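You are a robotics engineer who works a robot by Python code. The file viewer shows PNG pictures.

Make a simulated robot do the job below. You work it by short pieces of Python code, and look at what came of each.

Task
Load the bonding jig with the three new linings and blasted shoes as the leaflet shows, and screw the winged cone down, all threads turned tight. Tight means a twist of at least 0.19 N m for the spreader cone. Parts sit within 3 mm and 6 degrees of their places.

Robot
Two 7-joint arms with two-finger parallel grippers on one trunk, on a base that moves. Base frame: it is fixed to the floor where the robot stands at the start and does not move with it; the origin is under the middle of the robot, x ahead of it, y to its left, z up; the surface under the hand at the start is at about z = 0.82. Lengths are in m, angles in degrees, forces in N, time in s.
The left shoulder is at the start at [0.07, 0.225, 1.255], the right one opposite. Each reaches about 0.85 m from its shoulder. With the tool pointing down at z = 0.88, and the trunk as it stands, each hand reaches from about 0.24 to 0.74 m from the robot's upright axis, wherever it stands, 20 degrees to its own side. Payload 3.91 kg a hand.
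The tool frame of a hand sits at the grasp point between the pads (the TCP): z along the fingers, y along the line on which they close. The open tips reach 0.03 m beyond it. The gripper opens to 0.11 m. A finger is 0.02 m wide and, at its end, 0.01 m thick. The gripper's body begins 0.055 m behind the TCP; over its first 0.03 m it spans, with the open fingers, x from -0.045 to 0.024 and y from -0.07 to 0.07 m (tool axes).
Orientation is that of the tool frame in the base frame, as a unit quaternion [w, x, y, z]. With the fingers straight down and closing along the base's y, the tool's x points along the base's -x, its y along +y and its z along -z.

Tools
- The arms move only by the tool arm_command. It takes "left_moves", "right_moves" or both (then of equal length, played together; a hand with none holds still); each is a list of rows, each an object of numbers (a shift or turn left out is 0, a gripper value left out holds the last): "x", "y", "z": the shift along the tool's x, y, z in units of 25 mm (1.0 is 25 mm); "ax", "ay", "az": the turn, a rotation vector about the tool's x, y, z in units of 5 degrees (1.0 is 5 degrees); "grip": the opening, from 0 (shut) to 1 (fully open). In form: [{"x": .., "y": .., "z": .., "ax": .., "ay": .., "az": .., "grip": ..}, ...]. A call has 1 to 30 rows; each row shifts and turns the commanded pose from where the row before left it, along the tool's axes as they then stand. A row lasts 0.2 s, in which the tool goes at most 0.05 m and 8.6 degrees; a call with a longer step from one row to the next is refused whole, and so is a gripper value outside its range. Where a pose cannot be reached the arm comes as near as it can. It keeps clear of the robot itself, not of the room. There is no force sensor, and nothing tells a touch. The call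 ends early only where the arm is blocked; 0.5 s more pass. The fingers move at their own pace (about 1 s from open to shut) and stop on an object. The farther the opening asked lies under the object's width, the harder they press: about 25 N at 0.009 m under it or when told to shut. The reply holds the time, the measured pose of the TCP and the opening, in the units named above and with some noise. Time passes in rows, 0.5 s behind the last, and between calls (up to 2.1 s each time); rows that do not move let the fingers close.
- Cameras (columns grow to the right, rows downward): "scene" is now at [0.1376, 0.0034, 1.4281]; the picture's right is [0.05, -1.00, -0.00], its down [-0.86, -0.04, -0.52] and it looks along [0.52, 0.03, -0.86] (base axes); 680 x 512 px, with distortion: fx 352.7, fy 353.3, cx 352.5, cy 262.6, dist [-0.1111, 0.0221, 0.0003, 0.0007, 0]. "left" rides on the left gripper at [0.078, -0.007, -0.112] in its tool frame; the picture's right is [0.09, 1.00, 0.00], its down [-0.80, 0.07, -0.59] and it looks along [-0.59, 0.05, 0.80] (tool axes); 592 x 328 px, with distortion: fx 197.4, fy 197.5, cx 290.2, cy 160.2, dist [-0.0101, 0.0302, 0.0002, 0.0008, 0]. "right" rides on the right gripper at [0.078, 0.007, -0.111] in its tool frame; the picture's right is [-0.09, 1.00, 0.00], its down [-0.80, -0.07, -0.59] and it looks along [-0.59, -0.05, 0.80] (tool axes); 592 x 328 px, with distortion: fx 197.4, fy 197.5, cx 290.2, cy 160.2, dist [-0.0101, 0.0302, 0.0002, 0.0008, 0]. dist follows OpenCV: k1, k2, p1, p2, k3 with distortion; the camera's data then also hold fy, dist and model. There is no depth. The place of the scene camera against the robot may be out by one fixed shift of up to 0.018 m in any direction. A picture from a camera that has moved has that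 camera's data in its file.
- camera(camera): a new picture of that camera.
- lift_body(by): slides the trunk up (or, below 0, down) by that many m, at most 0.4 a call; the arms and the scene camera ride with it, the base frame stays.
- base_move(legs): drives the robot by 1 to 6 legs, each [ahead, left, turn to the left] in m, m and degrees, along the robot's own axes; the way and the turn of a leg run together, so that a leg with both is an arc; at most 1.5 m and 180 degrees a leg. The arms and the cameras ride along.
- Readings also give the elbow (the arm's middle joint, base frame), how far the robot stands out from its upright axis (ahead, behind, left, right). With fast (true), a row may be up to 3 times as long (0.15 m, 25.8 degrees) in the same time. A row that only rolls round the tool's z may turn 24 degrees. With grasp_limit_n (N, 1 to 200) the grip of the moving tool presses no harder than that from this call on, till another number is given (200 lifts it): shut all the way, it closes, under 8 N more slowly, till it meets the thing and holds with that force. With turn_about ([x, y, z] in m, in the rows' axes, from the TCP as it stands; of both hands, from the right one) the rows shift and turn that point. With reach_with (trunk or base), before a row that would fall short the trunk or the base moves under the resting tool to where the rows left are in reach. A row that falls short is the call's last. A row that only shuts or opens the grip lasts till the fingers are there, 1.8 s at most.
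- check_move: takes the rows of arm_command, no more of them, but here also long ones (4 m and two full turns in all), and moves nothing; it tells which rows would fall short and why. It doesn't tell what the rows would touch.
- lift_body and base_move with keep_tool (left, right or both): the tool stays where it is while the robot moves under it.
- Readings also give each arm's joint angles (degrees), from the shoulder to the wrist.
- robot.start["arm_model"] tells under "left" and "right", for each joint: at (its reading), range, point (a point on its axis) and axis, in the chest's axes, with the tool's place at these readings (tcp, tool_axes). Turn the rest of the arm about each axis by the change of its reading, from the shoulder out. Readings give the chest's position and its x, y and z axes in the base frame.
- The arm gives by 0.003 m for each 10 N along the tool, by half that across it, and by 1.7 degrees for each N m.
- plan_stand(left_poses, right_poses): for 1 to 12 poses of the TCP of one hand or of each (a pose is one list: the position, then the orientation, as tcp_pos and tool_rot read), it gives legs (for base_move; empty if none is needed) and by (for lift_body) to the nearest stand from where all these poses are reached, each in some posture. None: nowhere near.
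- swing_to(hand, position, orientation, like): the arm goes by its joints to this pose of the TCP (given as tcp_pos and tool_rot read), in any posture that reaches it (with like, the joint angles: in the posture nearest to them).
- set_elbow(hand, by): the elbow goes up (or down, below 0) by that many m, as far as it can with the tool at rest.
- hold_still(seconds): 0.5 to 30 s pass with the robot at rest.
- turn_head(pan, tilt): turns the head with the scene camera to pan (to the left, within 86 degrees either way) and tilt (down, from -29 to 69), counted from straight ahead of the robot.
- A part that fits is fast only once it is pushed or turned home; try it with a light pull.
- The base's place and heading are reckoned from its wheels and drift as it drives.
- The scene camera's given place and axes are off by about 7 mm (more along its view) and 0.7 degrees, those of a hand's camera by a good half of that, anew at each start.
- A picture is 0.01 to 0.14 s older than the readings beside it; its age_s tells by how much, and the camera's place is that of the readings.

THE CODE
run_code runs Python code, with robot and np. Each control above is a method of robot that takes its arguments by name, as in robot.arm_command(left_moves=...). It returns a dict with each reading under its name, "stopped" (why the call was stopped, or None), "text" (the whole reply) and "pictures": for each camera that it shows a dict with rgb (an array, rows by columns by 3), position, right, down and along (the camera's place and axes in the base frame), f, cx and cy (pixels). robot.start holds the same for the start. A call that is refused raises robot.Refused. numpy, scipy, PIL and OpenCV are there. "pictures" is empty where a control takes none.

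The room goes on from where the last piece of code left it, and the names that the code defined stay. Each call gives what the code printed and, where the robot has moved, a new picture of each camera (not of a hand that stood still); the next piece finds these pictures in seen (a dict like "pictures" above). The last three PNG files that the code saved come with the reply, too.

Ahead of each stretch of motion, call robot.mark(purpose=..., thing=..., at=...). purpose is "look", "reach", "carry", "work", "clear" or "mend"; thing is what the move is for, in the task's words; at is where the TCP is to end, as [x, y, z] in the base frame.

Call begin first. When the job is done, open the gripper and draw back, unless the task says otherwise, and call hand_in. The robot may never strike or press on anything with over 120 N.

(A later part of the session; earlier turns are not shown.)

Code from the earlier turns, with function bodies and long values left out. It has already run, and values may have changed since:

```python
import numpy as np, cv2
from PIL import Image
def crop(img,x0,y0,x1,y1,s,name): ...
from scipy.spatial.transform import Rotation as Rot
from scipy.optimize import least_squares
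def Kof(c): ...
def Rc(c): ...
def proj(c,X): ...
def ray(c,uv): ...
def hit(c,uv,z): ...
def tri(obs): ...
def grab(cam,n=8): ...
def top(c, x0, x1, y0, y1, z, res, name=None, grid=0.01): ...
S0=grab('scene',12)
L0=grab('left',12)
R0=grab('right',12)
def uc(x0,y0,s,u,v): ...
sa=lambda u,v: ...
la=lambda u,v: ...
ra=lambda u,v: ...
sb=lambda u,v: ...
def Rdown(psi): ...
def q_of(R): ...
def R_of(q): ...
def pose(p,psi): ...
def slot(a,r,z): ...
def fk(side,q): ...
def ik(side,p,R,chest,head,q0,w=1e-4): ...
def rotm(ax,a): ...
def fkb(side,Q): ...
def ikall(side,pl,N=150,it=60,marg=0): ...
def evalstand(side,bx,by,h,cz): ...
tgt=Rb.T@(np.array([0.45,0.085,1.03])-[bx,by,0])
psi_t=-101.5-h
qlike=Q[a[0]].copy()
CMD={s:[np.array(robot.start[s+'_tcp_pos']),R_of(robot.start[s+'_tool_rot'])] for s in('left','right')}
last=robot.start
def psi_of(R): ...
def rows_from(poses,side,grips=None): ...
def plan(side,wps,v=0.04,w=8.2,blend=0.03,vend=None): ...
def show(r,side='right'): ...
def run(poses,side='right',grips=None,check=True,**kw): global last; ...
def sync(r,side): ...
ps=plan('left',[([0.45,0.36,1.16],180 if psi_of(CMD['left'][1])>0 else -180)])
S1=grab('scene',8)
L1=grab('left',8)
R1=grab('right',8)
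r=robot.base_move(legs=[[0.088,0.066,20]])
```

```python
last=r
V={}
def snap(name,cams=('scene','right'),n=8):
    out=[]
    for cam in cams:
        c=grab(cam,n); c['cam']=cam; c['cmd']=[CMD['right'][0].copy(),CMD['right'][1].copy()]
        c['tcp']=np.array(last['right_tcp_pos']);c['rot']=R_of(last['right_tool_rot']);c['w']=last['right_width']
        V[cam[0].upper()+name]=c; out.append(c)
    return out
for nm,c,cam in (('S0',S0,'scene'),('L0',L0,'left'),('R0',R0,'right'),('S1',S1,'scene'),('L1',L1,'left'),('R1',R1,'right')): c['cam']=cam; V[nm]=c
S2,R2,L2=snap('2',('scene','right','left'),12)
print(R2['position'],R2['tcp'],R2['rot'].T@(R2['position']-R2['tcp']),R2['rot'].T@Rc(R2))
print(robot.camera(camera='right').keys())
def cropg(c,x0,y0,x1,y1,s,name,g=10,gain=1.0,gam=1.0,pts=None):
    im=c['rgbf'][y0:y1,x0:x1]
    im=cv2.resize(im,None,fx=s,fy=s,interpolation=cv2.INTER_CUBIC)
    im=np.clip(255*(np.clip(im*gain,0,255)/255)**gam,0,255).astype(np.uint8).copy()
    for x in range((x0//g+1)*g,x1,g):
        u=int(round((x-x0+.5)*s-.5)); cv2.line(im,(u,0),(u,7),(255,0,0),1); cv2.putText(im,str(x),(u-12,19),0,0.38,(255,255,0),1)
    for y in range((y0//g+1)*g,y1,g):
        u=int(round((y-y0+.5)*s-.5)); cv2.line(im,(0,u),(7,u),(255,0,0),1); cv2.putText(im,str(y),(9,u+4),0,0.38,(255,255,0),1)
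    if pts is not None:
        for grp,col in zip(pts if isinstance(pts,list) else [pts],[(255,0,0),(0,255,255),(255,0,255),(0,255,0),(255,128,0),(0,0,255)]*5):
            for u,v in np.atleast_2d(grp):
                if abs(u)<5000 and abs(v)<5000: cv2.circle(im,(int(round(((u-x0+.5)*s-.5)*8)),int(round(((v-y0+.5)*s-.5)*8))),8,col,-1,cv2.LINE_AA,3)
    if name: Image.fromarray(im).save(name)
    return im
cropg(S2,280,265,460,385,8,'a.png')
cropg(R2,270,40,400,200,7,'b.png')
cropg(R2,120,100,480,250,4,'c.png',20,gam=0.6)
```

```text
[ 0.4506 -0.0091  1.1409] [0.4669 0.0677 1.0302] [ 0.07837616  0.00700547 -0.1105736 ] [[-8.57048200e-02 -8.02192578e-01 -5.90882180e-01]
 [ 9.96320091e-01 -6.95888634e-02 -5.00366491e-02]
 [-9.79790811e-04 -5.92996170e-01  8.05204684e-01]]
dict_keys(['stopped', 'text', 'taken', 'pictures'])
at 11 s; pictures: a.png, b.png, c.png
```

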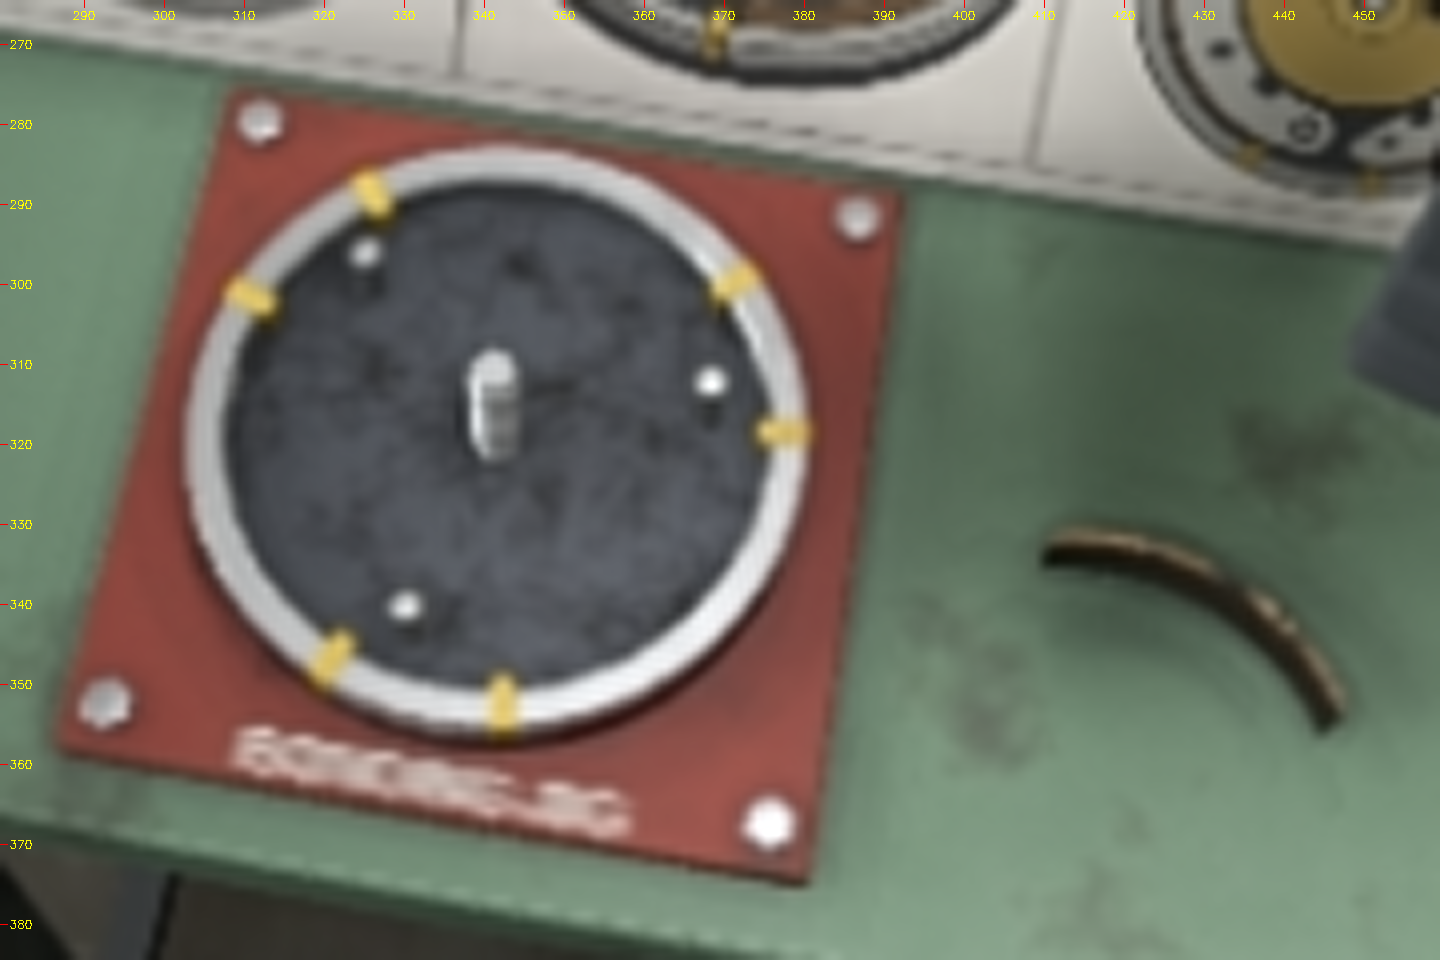

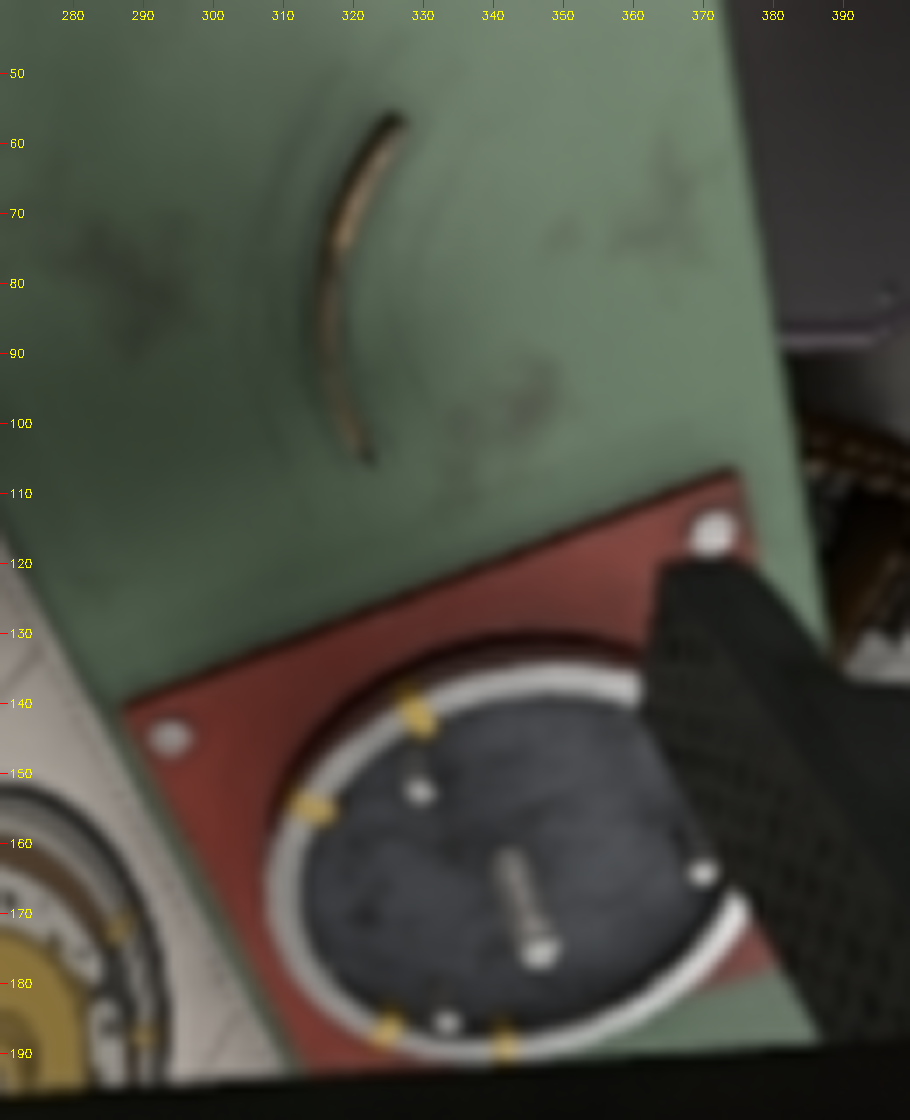

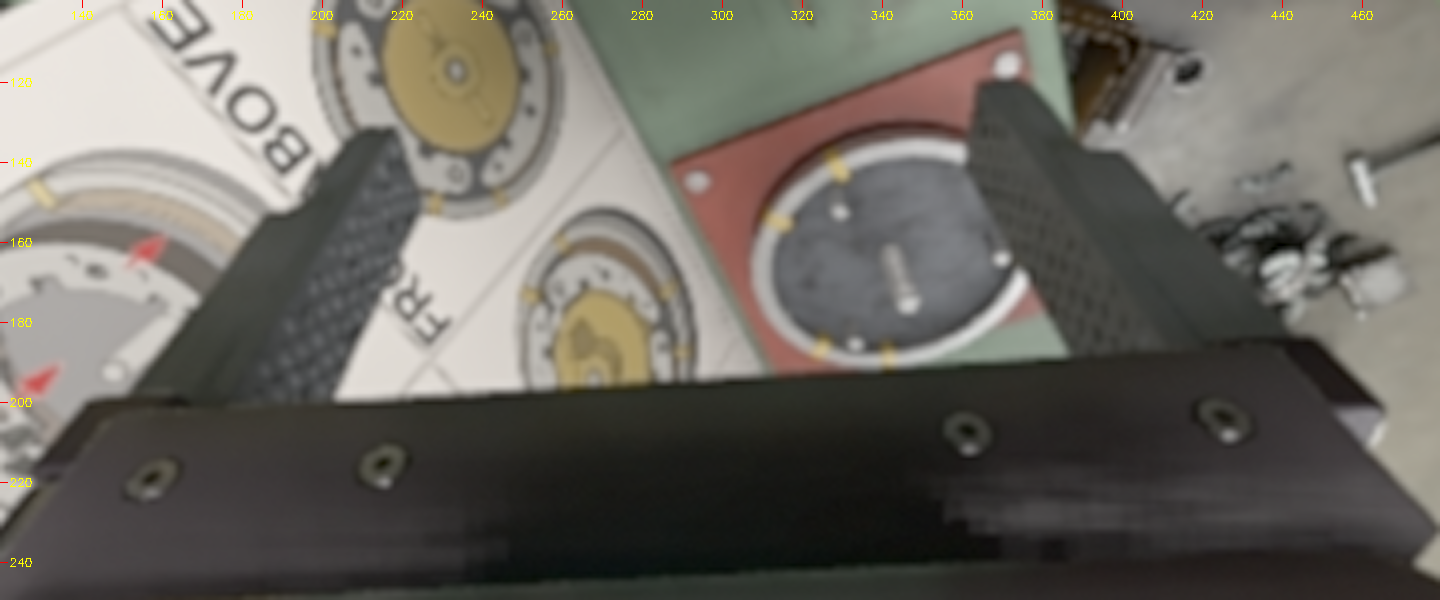

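```python
s2=lambda u,v: uc(280,265,8,u,v); r2=lambda u,v: uc(270,40,7,u,v); l0=lambda u,v: uc(240,0,8,u,v); l1=lambda u,v: uc(60,0,5,u,v)
OBS={}
def add(view,f,**kw):
    for k,p in kw.items(): OBS.setdefault(k,{})[view]=np.array(f(*p))
add('S2',s2,bfl=(260,121),bfr=(857,217),bnr=(769,823),bnl=(105,703),st52=(372,192),st85=(251,298),st168=(333,658),st203=(503,703),st292=(785,432),st326=(735,283),p60=(365,252),p180=(405,606),p300=(711,381),stud=(492,372))
add('R2',r2,bfr=(170,738),bnr=(713,533),st292=(417,714),st326=(314,809),st52=(387,1031),st85=(506,1046),p300=(420,791),p180=(703,873),p60=(448,1022),stud=(540,951))
add('S0',sb,bfl=(141,160),bfr=(501,108),bnr=(521,445),bnl=(124,506),st52=(208,177),st85=(150,256),st168=(242,435),st203=(345,426),st292=(473,231),st326=(429,162),p60=(208,209),p180=(274,389),p300=(422,215),stud=(286,243))
add('L0',l0,bfr=(641,447),bfl=(1210,358),st292=(685,149),st326=(751,309),st52=(1111,282),st85=(1228,104),p300=(763,165),p60=(1118,191),stud=(1002,43))
add('L1',l1,bfr=(725,385),bfl=(1048,336),st292=(668,217),st326=(744,307),st52=(951,297),st85=(987,203),p300=(713,231),p60=(930,250),stud=(796,172))
add('R0',ra,bfr=(636,67))
STAND0={'S0','L0','R0','S1','L1','R1'}
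def rv(v): return cv2.Rodrigues(np.asarray(v,float))[0]
def corr(name,P_):
    c=V[name]
    if 'R_' not in c: c['R_']=Rc(c)
    R=c['R_'];m=P_['m_'+c['cam']]
    p=c['position']+R@m[:3]; R=R@rv(m[3:])
    if 'v_'+name in P_:
        d=P_['v_'+name];Rd=rv(d[3:]);piv=c['tcp'] if (c['cam']=='right' and 'tcp' in c) else c['position']
        p=piv+Rd@(p-piv)+d[:3];R=Rd@R
    if name in STAND0:
        o=P_['odo'];Ro=rv([0,0,o[2]]);p=Ro@p+[o[0],o[1],0];R=Ro@R
    o=dict(c);o['position']=p;o['right'],o['down'],o['along']=R.T;o['R_']=R
    return o
_Rc0=Rc
def Rc(c):
    if 'R_' in c: return c['R_']
    return _Rc0(c)
def solve(P_,prior,resfun,free=None,loss='soft_l1',verbose=True,nfev=40):
    keys=[k for k in P_ if free is None or k in free];sz=[len(P_[k]) for k in keys];ix=np.r_[0,np.cumsum(sz)]
    def un(x):
        Q=dict(P_)
        for k,a,b in zip(keys,ix[:-1],ix[1:]): Q[k]=x[a:b]
        return Q
    def f(x):
        Q=un(x);r=resfun(Q)
        if loss=='soft_l1': r=np.sign(r)*np.sqrt(2*(np.sqrt(1+r*r)-1))
        if loss=='cauchy': r=np.sign(r)*np.sqrt(2*np.log1p(r*r/2))
        return np.concatenate([r]+[(Q[k]-prior[k][0])/prior[k][1] for k in keys if k in prior])
    x0=np.concatenate([P_[k] for k in keys])
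    s=least_squares(f,x0,x_scale='jac',max_nfev=nfev,ftol=1e-6)
    try: sd=un(np.sqrt(np.abs(np.diag(np.linalg.pinv(s.jac.T@s.jac,1e-15)))))
    except: sd=None
    if verbose: print('cost',round(s.cost,1),'n',len(s.fun),'nfev',s.nfev)
    return un(s.x),sd
PAR={'m_scene':np.zeros(6),'m_left':np.zeros(6),'m_right':np.zeros(6),'odo':np.zeros(3)}
PRI={'m_scene':(0,np.r_[.01,.01,.012,.008,.008,.008]),'m_left':(0,np.r_[.003,.003,.004,.005,.005,.005]),'m_right':(0,np.r_[.003,.003,.004,.005,.005,.005]),'odo':(0,np.r_[.005,.005,.01])}
for k,o in OBS.items(): PAR['X_'+k]=tri([(V[v],uv) for v,uv in o.items()])[0]
def res_pts(Q):
    C={v:corr(v,Q) for v in V}; r=[]
    for k,o in OBS.items():
        for v,uv in o.items(): r.append((proj(C[v],Q['X_'+k])[0]-uv)/0.3)
    for grp in (['bfl','bfr','bnr','bnl'],['st52','st85','st168','st203','st292','st326'],['p60','p180','p300']):
        z=np.array([Q['X_'+k][2] for k in grp]); r.append((z-z.mean())/0.0002)
    return np.concatenate(r)
PAR,sd=solve(PAR,PRI,res_pts)
np.set_printoptions(suppress=True,linewidth=200)
for k in PAR: print(k,np.round(PAR[k]*1000,1),np.round(sd[k]*1000,1))
print(np.round(res_pts(PAR)*.3,1))
for c in (R0,R1,R2): print(c['position'])
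```

```text
cost 17.7 n 148 nfev 12
m_scene [-1.5 12.8 12.8 -7.7  4.9  4.4] [3.  3.6 3.1 5.3 4.2 2.9]
m_left [ 2.5 -1.7 -7.8  3.  -4.   7.8] [2.  2.2 2.6 4.  2.7 1.9]
m_right [-1.5 -2.   0.1  2.1  0.2  3.8] [1.8 2.1 2.4 3.6 3.7 3. ]
odo [-0.7  0.2 -6.4] [1.2 1.5 2.7]
X_bfl [454.5 314.3 832.1] [1.5 1.6 2.7]
X_bfr [483.6 176.8 832.1] [1.3 1.4 2.7]
X_bnr [346.5 148.3 832.1] [1.4 1.5 2.7]
X_bnl [317.3 285.4 832.1] [1.6 1.7 2.7]
X_st52 [440.  278.1 848.1] [1.4 1.5 2.7]
X_st85 [406.8 292.2 848.1] [1.4 1.5 2.7]
X_st168 [340.1 242.1 848.1] [1.5 1.6 2.7]
X_st203 [344.8 206.4 848.1] [1.5 1.6 2.7]
X_st292 [421.5 173.5 848.1] [1.4 1.5 2.7]
X_st326 [450.1 195.5 848.1] [1.4 1.5 2.7]
X_p60 [423.2 271.5 855.1] [1.4 1.5 2.7]
X_p180 [354.2 231.7 855.1] [1.5 1.6 2.7]
X_p300 [423.6 191.3 855.1] [1.4 1.5 2.7]
X_stud [400.6 231.2 875.4] [1.4 1.5 2.7]
[-0.1 -0.2  0.1  0.3 -0.   0.   0.   0.1  0.3 -0.1  0.  -0.  -0.1  0.1  0.2  0.1 -0.1 -0.2  0.1  0.1 -0.  -0.2 -0.   0.   0.1  0.2  0.  -0.  -0.   0.1 -0.1  0.2  0.1 -0.   0.1  0.  -0.1  0.1  0.3
  0.1 -0.1  0.  -0.   0.2  0.  -0.2 -0.   0.1 -0.1 -0.3 -0.   0.1  0.  -0.2 -0.1 -0.   0.1  0.  -0.1  0.   0.   0.2  0.2  0.1 -0.3 -0.2  0.2  0.1 -0.1  0.  -0.1 -0.2 -0.1 -0.2  0.2 -0.3 -0.2  0.2
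  0.   0.2  0.   0.   0.  -0.1  0.2  0.2 -0.  -0.1  0.  -0.1 -0.  -0.3 -0.1  0.1 -0.   0.1  0.   0.1  0.1  0.1  0.2  0.2 -0.2  0.   0.1 -0.  -0.  -0.2 -0.3 -0.2 -0.1 -0.1  0.1 -0.1  0.  -0.   0.
  0.   0.1 -0.  -0.   0.   0.  -0.  -0.   0.  -0. ]
[ 0.3843 -0.2128  1.2408]
[ 0.3243 -0.2131  1.1419]
[ 0.4506 -0.0091  1.1409]
at 11 s; pictures: none, as the robot has not moved
```

```python
C={v:corr(v,PAR) for v in V}
# lining A top-edge end points
A1=tri([(C['S2'],s2(1050,540)),(C['L0'],l0(405,150)),(C['R2'],r2(366,458)),(C['S0'],sb(645,245))]);print(A1)
A2=tri([(C['S2'],s2(1343,713)),(C['L0'],l0(118,38)),(C['R2'],r2(400,126)),(C['L1'],l1(308,143)),(C['R0'],uc(180,0,5,1368,75))]);print(A2)
def tile(ims,name,cols=3):
    h=max(i.shape[0] for i in ims);w=max(i.shape[1] for i in ims);rows=(len(ims)+cols-1)//cols
    o=np.zeros((rows*h,cols*w,3),np.uint8)
    for k,i in enumerate(ims): o[k//cols*h:k//cols*h+i.shape[0],k%cols*w:k%cols*w+i.shape[1]]=i
    Image.fromarray(o).save(name)
def around(c,X,size=480,pad=6,pts=None,gam=0.8,g=10,gain=1.0):
    uv=proj(c,X);lo=uv.min(0)-pad;hi=uv.max(0)+pad;m=(lo+hi)/2;hw=max(hi-lo)/2
    H,W=c['rgb'].shape[:2]
    x0=int(max(0,m[0]-hw));y0=int(max(0,m[1]-hw));x1=int(min(W,m[0]+hw+1));y1=int(min(H,m[1]+hw+1))
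    s=max(1,int(size/(2*hw+1)))
    im=cropg(c,x0,y0,x1,y1,s,None,g,gain,gam,None if pts is None else [proj(c,p) for p in pts])
    cv2.putText(im,'%d,%d,%d'%(x0,y0,s),(40,im.shape[0]-8),0,0.5,(255,255,255),1)
    return im
def arc(cx,cy,r,a0,a1,z,n=20):
    a=np.radians(np.linspace(a0,a1,n)); return np.c_[cx+r*np.cos(a),cy+r*np.sin(a),np.full(n,z)]
X=np.array([A1[0],A2[0]])
tile([around(C[v],X,pad=10,pts=[X]) for v in ('S2','S0','R0','L1','R2','L0')],'a.png')
```

```text
(array([0.42560251, 0.11236702, 0.8337594 ]), [array([ 0.43, -0.02]), array([ 0.7 , -0.52]), array([-0.38,  0.31]), array([0.51, 0.09])])
(array([0.41125381, 0.04517353, 0.83652236]), [array([-0.34, -0.49]), array([-0.28, -0.19]), array([-0.27,  0.06]), array([-0.43, -0.91]), array([-0.32,  0.48])])
at 11 s; pictures: a.png
```

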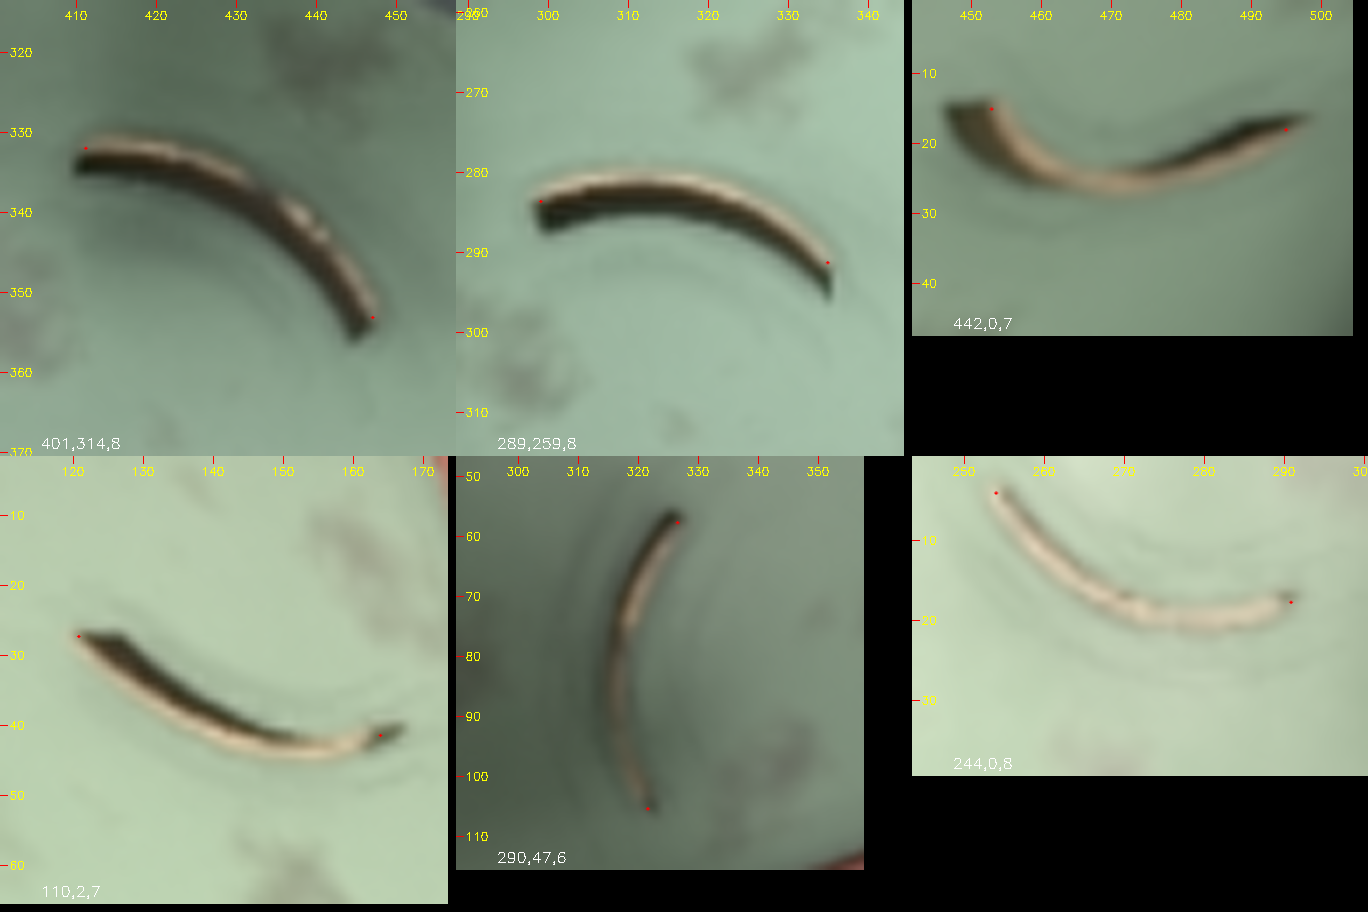

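```python
def go(wps,grip=None,g0=0.0,g1=1.0,side='right',**kw):
    pk={k:kw.pop(k) for k in ('v','w','blend') if k in kw}
    ps=plan(side,wps,**pk); grips=None
    if grip is not None:
        n=len(ps); cur=last[side+'_width']/0.11; grips=[None]*n
        i0=min(n-1,int(g0*n)); grips[i0]=grip/0.11
    return run(ps,side,grips,**kw)
robot.mark(purpose='reach',thing='first lining',at=[0.430,0.0764,0.856])
r=go([([0.430,0.0764,0.915],-102)],grip=0.03)
S3,R3=snap('3')
cropg(R3,200,50,400,205,7,'a.png',gam=0.7)
cropg(S3,280,200,520,385,6,'b.png',gam=0.7)
```

```text
t 12.8 stopped None p [429.4  75.1 916.1] psi -101.4 zaxis [0. 0.] w 30.5 err [-0.6 -1.3  1.1] q [106.9, 32.4, -125.3, 128.0, -60.9, -4.1, 121.1] chest [0.0784, 0.0823, 1.2573]
at 13 s; pictures: scene, right, a.png, b.png
```

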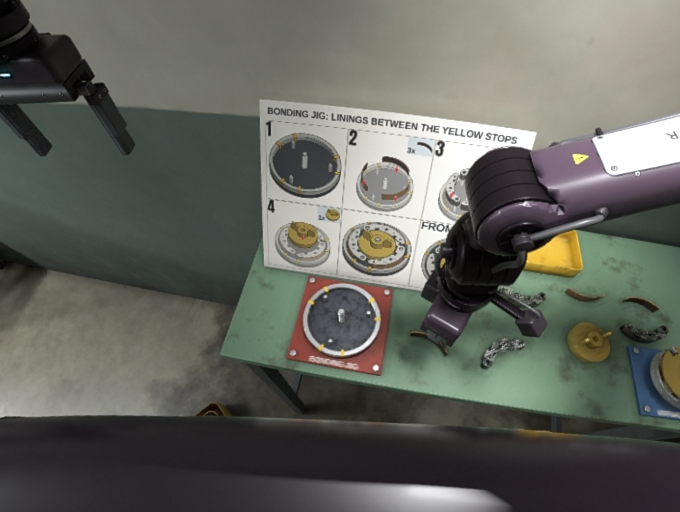

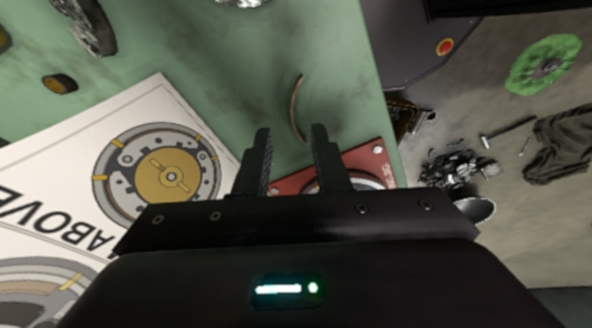

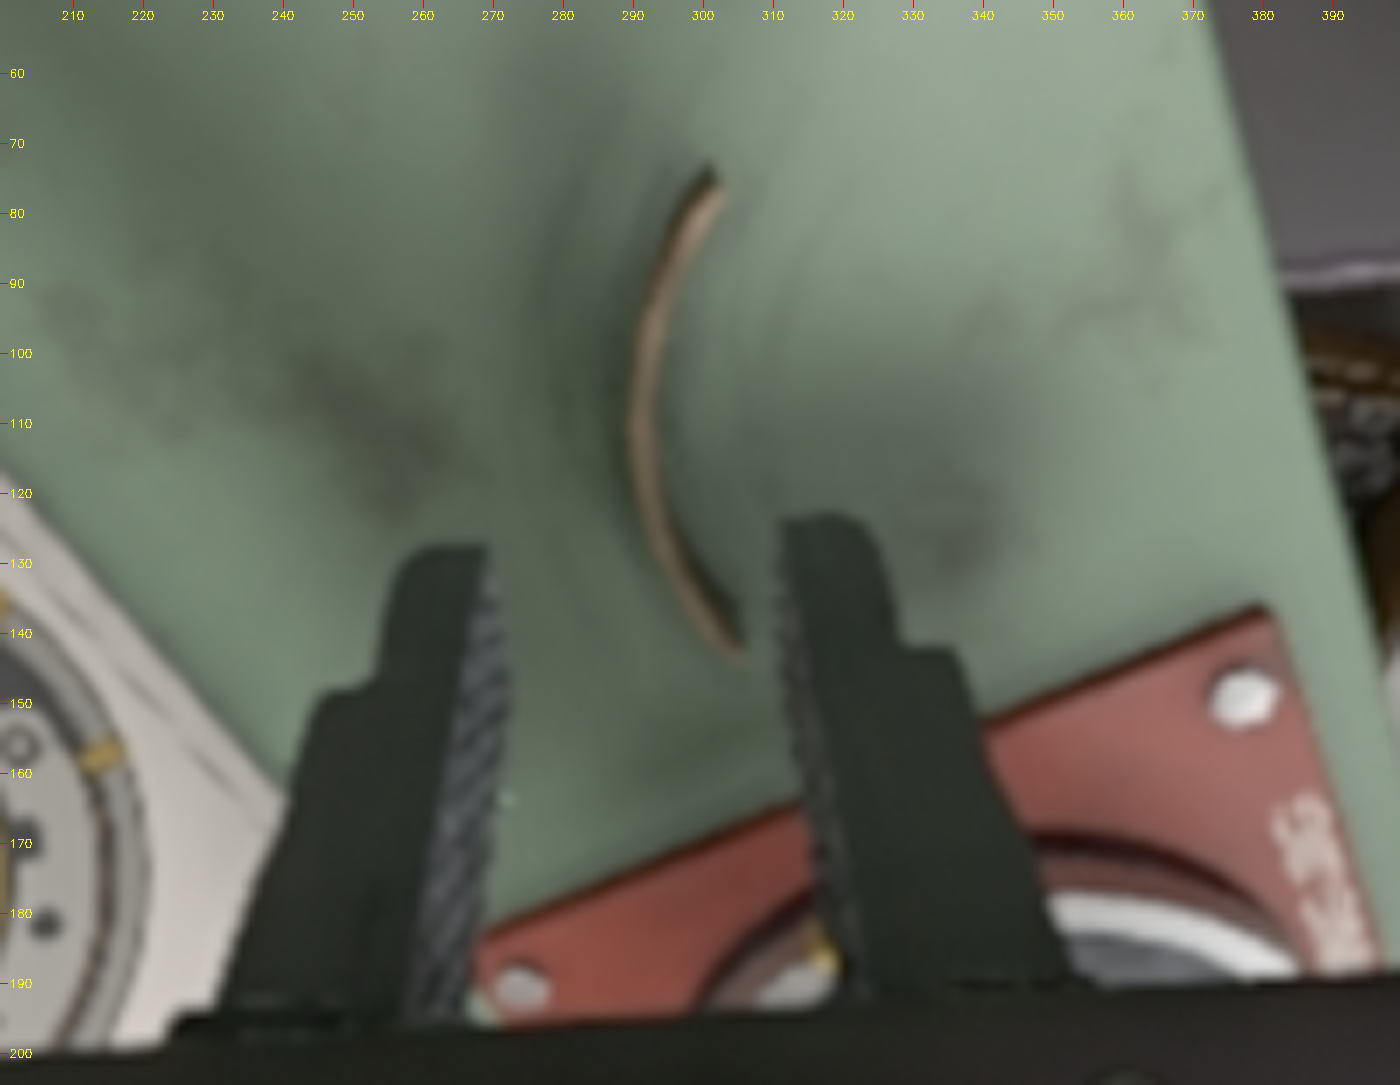

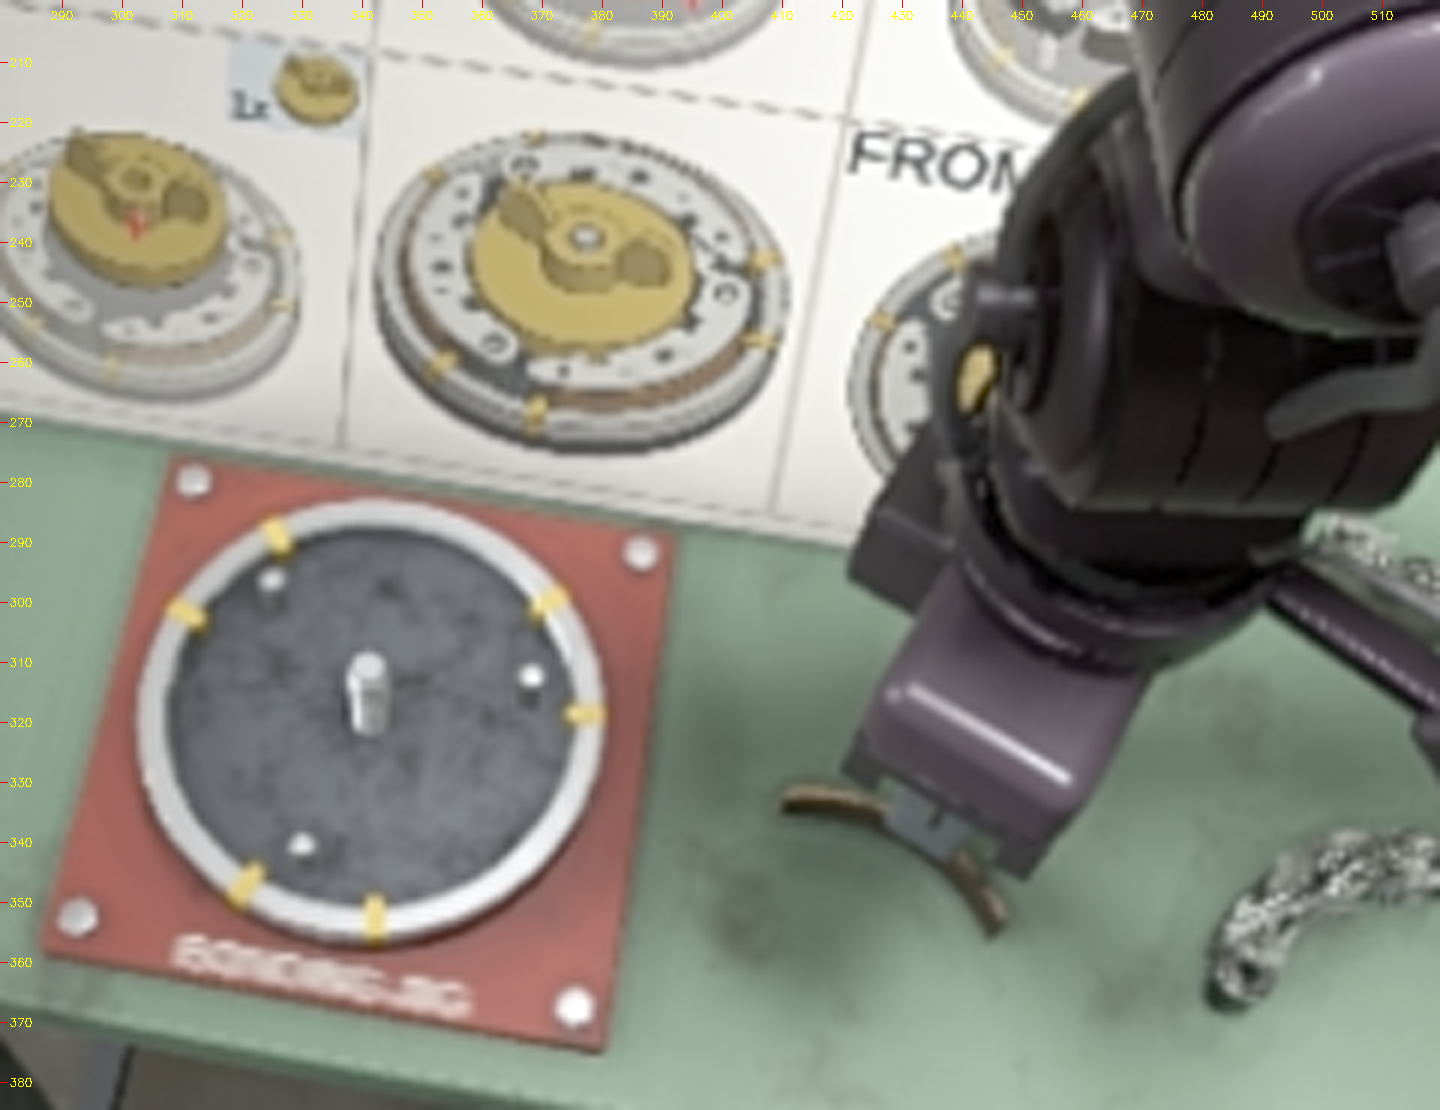

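```python
V['R0']['tcp']=np.array(robot.start['right_tcp_pos']);V['R0']['rot']=R_of(robot.start['right_tool_rot']);V['R0']['w']=.1098
V['R1']['tcp']=np.array([0.3648,-0.1441,1.0289]);V['R1']['rot']=R_of([0.001,-0.526,0.85,0.002]);V['R1']['w']=.1098
MT=[];MR=[]
for v in ('R0','R1','R2','R3'):
    c=V[v];MT.append(c['rot'].T@(c['position']-c['tcp']));MR.append(c['rot'].T@Rc(c))
    print(v,np.round(MT[-1]*1000,2),np.round(np.degrees(Rot.from_matrix(MR[-1]).as_rotvec()),2))
print([V[v]['position'] for v in('S0','S1','S2','S3')],[V[v]['along'] for v in('S0','S1','S2','S3')])
ims=[]
for v in('R0','R1','R2'):
    ims+=[cropg(V[v],200,120,240,165,10,None,5,gam=0.6),cropg(V[v],350,110,390,155,10,None,5,gam=0.6)]
ims+=[cropg(V['R3'],250,115,290,160,10,None,5,gam=0.6),cropg(V['R3'],295,115,335,160,10,None,5,gam=0.6)]
tile(ims,'a.png',4)
```

```text
R0 [  78.02    5.3  -111.84] [-27.59 -30.18  91.5 ]
R1 [  79.39    5.72 -113.29] [-27.52 -30.02  91.52]
R2 [  78.38    7.01 -110.57] [-27.6  -29.98  91.41]
R3 [  77.21    7.43 -110.5 ] [-27.57 -30.    91.66]
[array([0.1376, 0.0034, 1.4281]), array([0.1367, 0.005 , 1.4295]), array([0.2021, 0.1313, 1.4294]), array([0.2019, 0.1302, 1.4296])] [array([ 0.516 ,  0.0259, -0.8562]), array([ 0.5166,  0.0249, -0.8559]), array([ 0.4781,  0.1957, -0.8562]), array([ 0.4783,  0.1963, -0.856 ])]
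at 13 s; pictures: a.png
```

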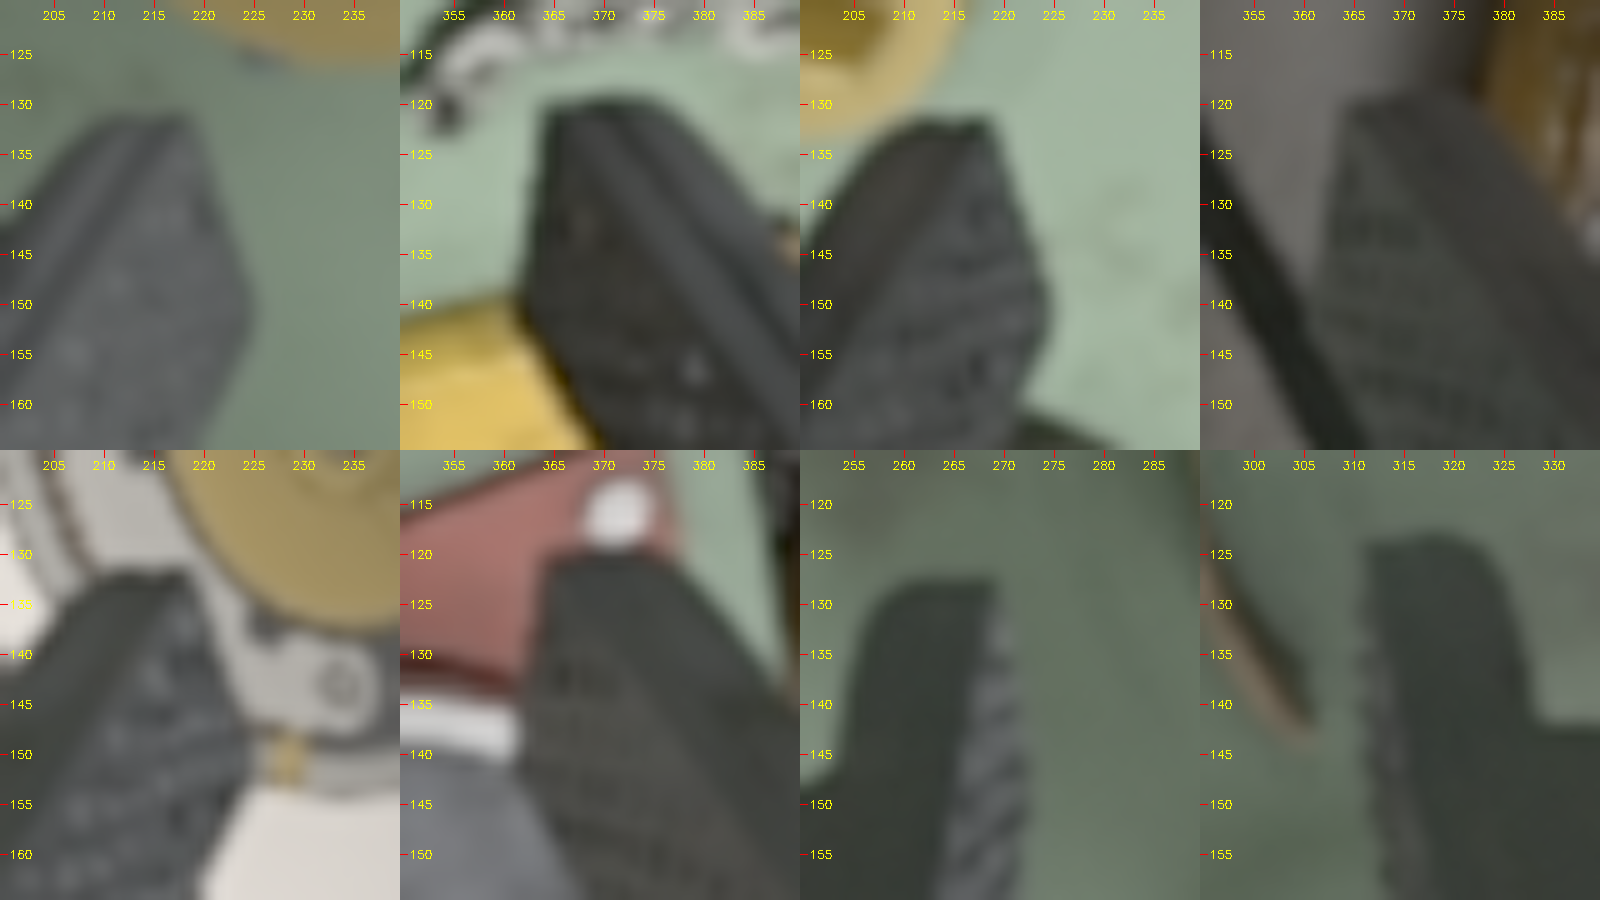

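```python
MOUNT_T=np.array([0.078,0.007,-0.111]); MOUNT_R=Rot.from_matrix(np.array(MR)).mean().as_matrix()
def tool_of(c):   # tool pose from a (corrected) right-camera view
    m=PAR['m_right']; Rn=Rc(c)@rv(m[3:]).T; pn=c['position']-Rn@m[:3]
    Rt=Rn@MOUNT_R.T; return pn-Rt@MOUNT_T,Rt
def toolcam(Q):
    m=Q['m_right']; c=dict(V['R2']); c['position']=MOUNT_T+MOUNT_R@m[:3]; c['R_']=MOUNT_R@rv(m[3:]); return c
FING=[(-.0549,1,(218.9,130.9)),(-.0549,-1,(225.0,151.0)),(.0549,1,(363.7,120.1)),(.0549,-1,(361.0,140.3)),(-.01525,1,(269.0,127.3)),(-.01525,-1,(272.6,148.0)),(.01525,1,(310.8,123.9))]
PAR['fing']=np.array([0.009,0.029,0.0]);PRI['fing']=(np.array([0.0095,0.029,0]),np.array([.0015,.002,.001]))
def res_fing(Q):
    c=toolcam(Q);f=Q['fing']
    X=np.array([[s*f[0],y+np.sign(y)*f[2],f[1]] for y,s,uv in FING]);return ((proj(c,X)-np.array([f_[2] for f_ in FING]))/0.3).ravel()
# planes: table z = t0 + t1*(x-.5)+t2*y ; leaflet: point & angles
PAR['table']=np.array([0.820,0,0]);PRI['table']=(np.array([.82,0,0]),np.array([.01,.002,.002]))
PAR['leaf']=np.array([0.5,np.radians(12),np.radians(35)])
def plane(Q,k):
    if k=='table':
        t=Q['table'];n=np.array([-t[1],-t[2],1.]);n/=np.linalg.norm(n);e1=np.array([1,0,t[1]]);return np.array([.5,0,t[0]]),e1,np.cross(n,e1),n
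    l=Q['leaf'];f=np.array([np.cos(l[1]),np.sin(l[1]),0]);e2=np.array([-f[1],f[0],0]);e1=f*np.sin(l[2])+np.array([0,0,np.cos(l[2])])
    return np.array([l[0],.2,.82]),e1,e2,np.cross(e1,e2)
C={v:corr(v,PAR) for v in V}
BR=tri([(C['S0'],sa(1370,863)),(C['L0'],la(68,232)),(C['R0'],ra(68,275))]);BL=tri([(C['S0'],sa(328,1020)),(C['L0'],la(1083,75))]);TL=tri([(C['S0'],sa(27,227)),(C['L0'],la(1522,800)),(C['S2'],(260,99))]);print(BR,BL,TL)
n=np.cross(BL[0]-BR[0],TL[0]-BR[0]);n/=np.linalg.norm(n)
n*=np.sign(n[0]);PAR['leaf']=np.array([BR[0][0]-(n[1]*(.2-BR[0][1])+n[2]*(.82-BR[0][2]))/n[0],np.arctan2(n[1],n[0]),np.arcsin(-n[2])]);print(PAR['leaf'])
def robotmask(c):
    H,W=c['rgb'].shape[:2];m=np.ones((H,W),np.uint8)
    if c['cam']!='scene': m[(186 if c['cam']=='right' else 176):]=0
    m[:2]=0;m[-2:]=0;m[:,:2]=0;m[:,-2:]=0
    return m
def warp(c,Q,k,ext,res):
    o,e1,e2,n=plane(Q,k);a=np.arange(ext[0],ext[1],res);b=np.arange(ext[2],ext[3],res)
    A,B=np.meshgrid(a,b,indexing='ij');X=o+A[...,None]*e1+B[...,None]*e2
    X=X.reshape(-1,3);pc=(X-c['position'])@Rc(c);good=(pc[:,2]>0.03)&(np.hypot(pc[:,0],pc[:,1])<1.75*pc[:,2])
    uv=proj(c,X).astype(np.float32);uv[~good]=-50;u=uv[:,0].reshape(A.shape);v=uv[:,1].reshape(A.shape)
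    im=cv2.remap(c['rgbf'],u,v,cv2.INTER_CUBIC);m=cv2.remap(robotmask(c),u,v,cv2.INTER_NEAREST)
    g=np.hypot(np.gradient(u,axis=0),np.gradient(v,axis=0)),np.hypot(np.gradient(u,axis=1),np.gradient(v,axis=1))
    return im,m,res/np.maximum(np.minimum(g[0],g[1]),1e-6)
EXT={'table':(-0.22,0.26,-0.5,0.42),'leaf':(0.0,0.33,-0.2,0.23)}
C={v:corr(v,PAR) for v in V}
tile([np.clip(warp(C[v],PAR,'leaf',EXT['leaf'],0.001)[0][::-1,::-1],0,255).astype(np.uint8) for v in('S0','S2','L0','L1','L2','R0','R2','R3')],'a.png',3)
tile([np.clip(warp(C[v],PAR,'table',EXT['table'],0.0018)[0][::-1,::-1],0,255).astype(np.uint8) for v in('S0','S2','L0','L1','R1','R0','R2','R3')],'b.png',3)
```

```text
(array([0.53647802, 0.00507888, 0.82845106]), [array([0.35, 0.21]), array([ 0.18, -0.1 ]), array([0.18, 0.3 ])]) (array([0.45032781, 0.41619775, 0.82622411]), [array([-0.24, -0.06]), array([-0.28, -0.  ])]) (array([0.59246015, 0.44286446, 1.08839589]), [array([-0.46, -0.32]), array([-0.69, -0.39]), array([0.12, 0.  ])])
[0.49146765 0.20363788 0.5039961 ]
at 13 s; pictures: a.png, b.png
```

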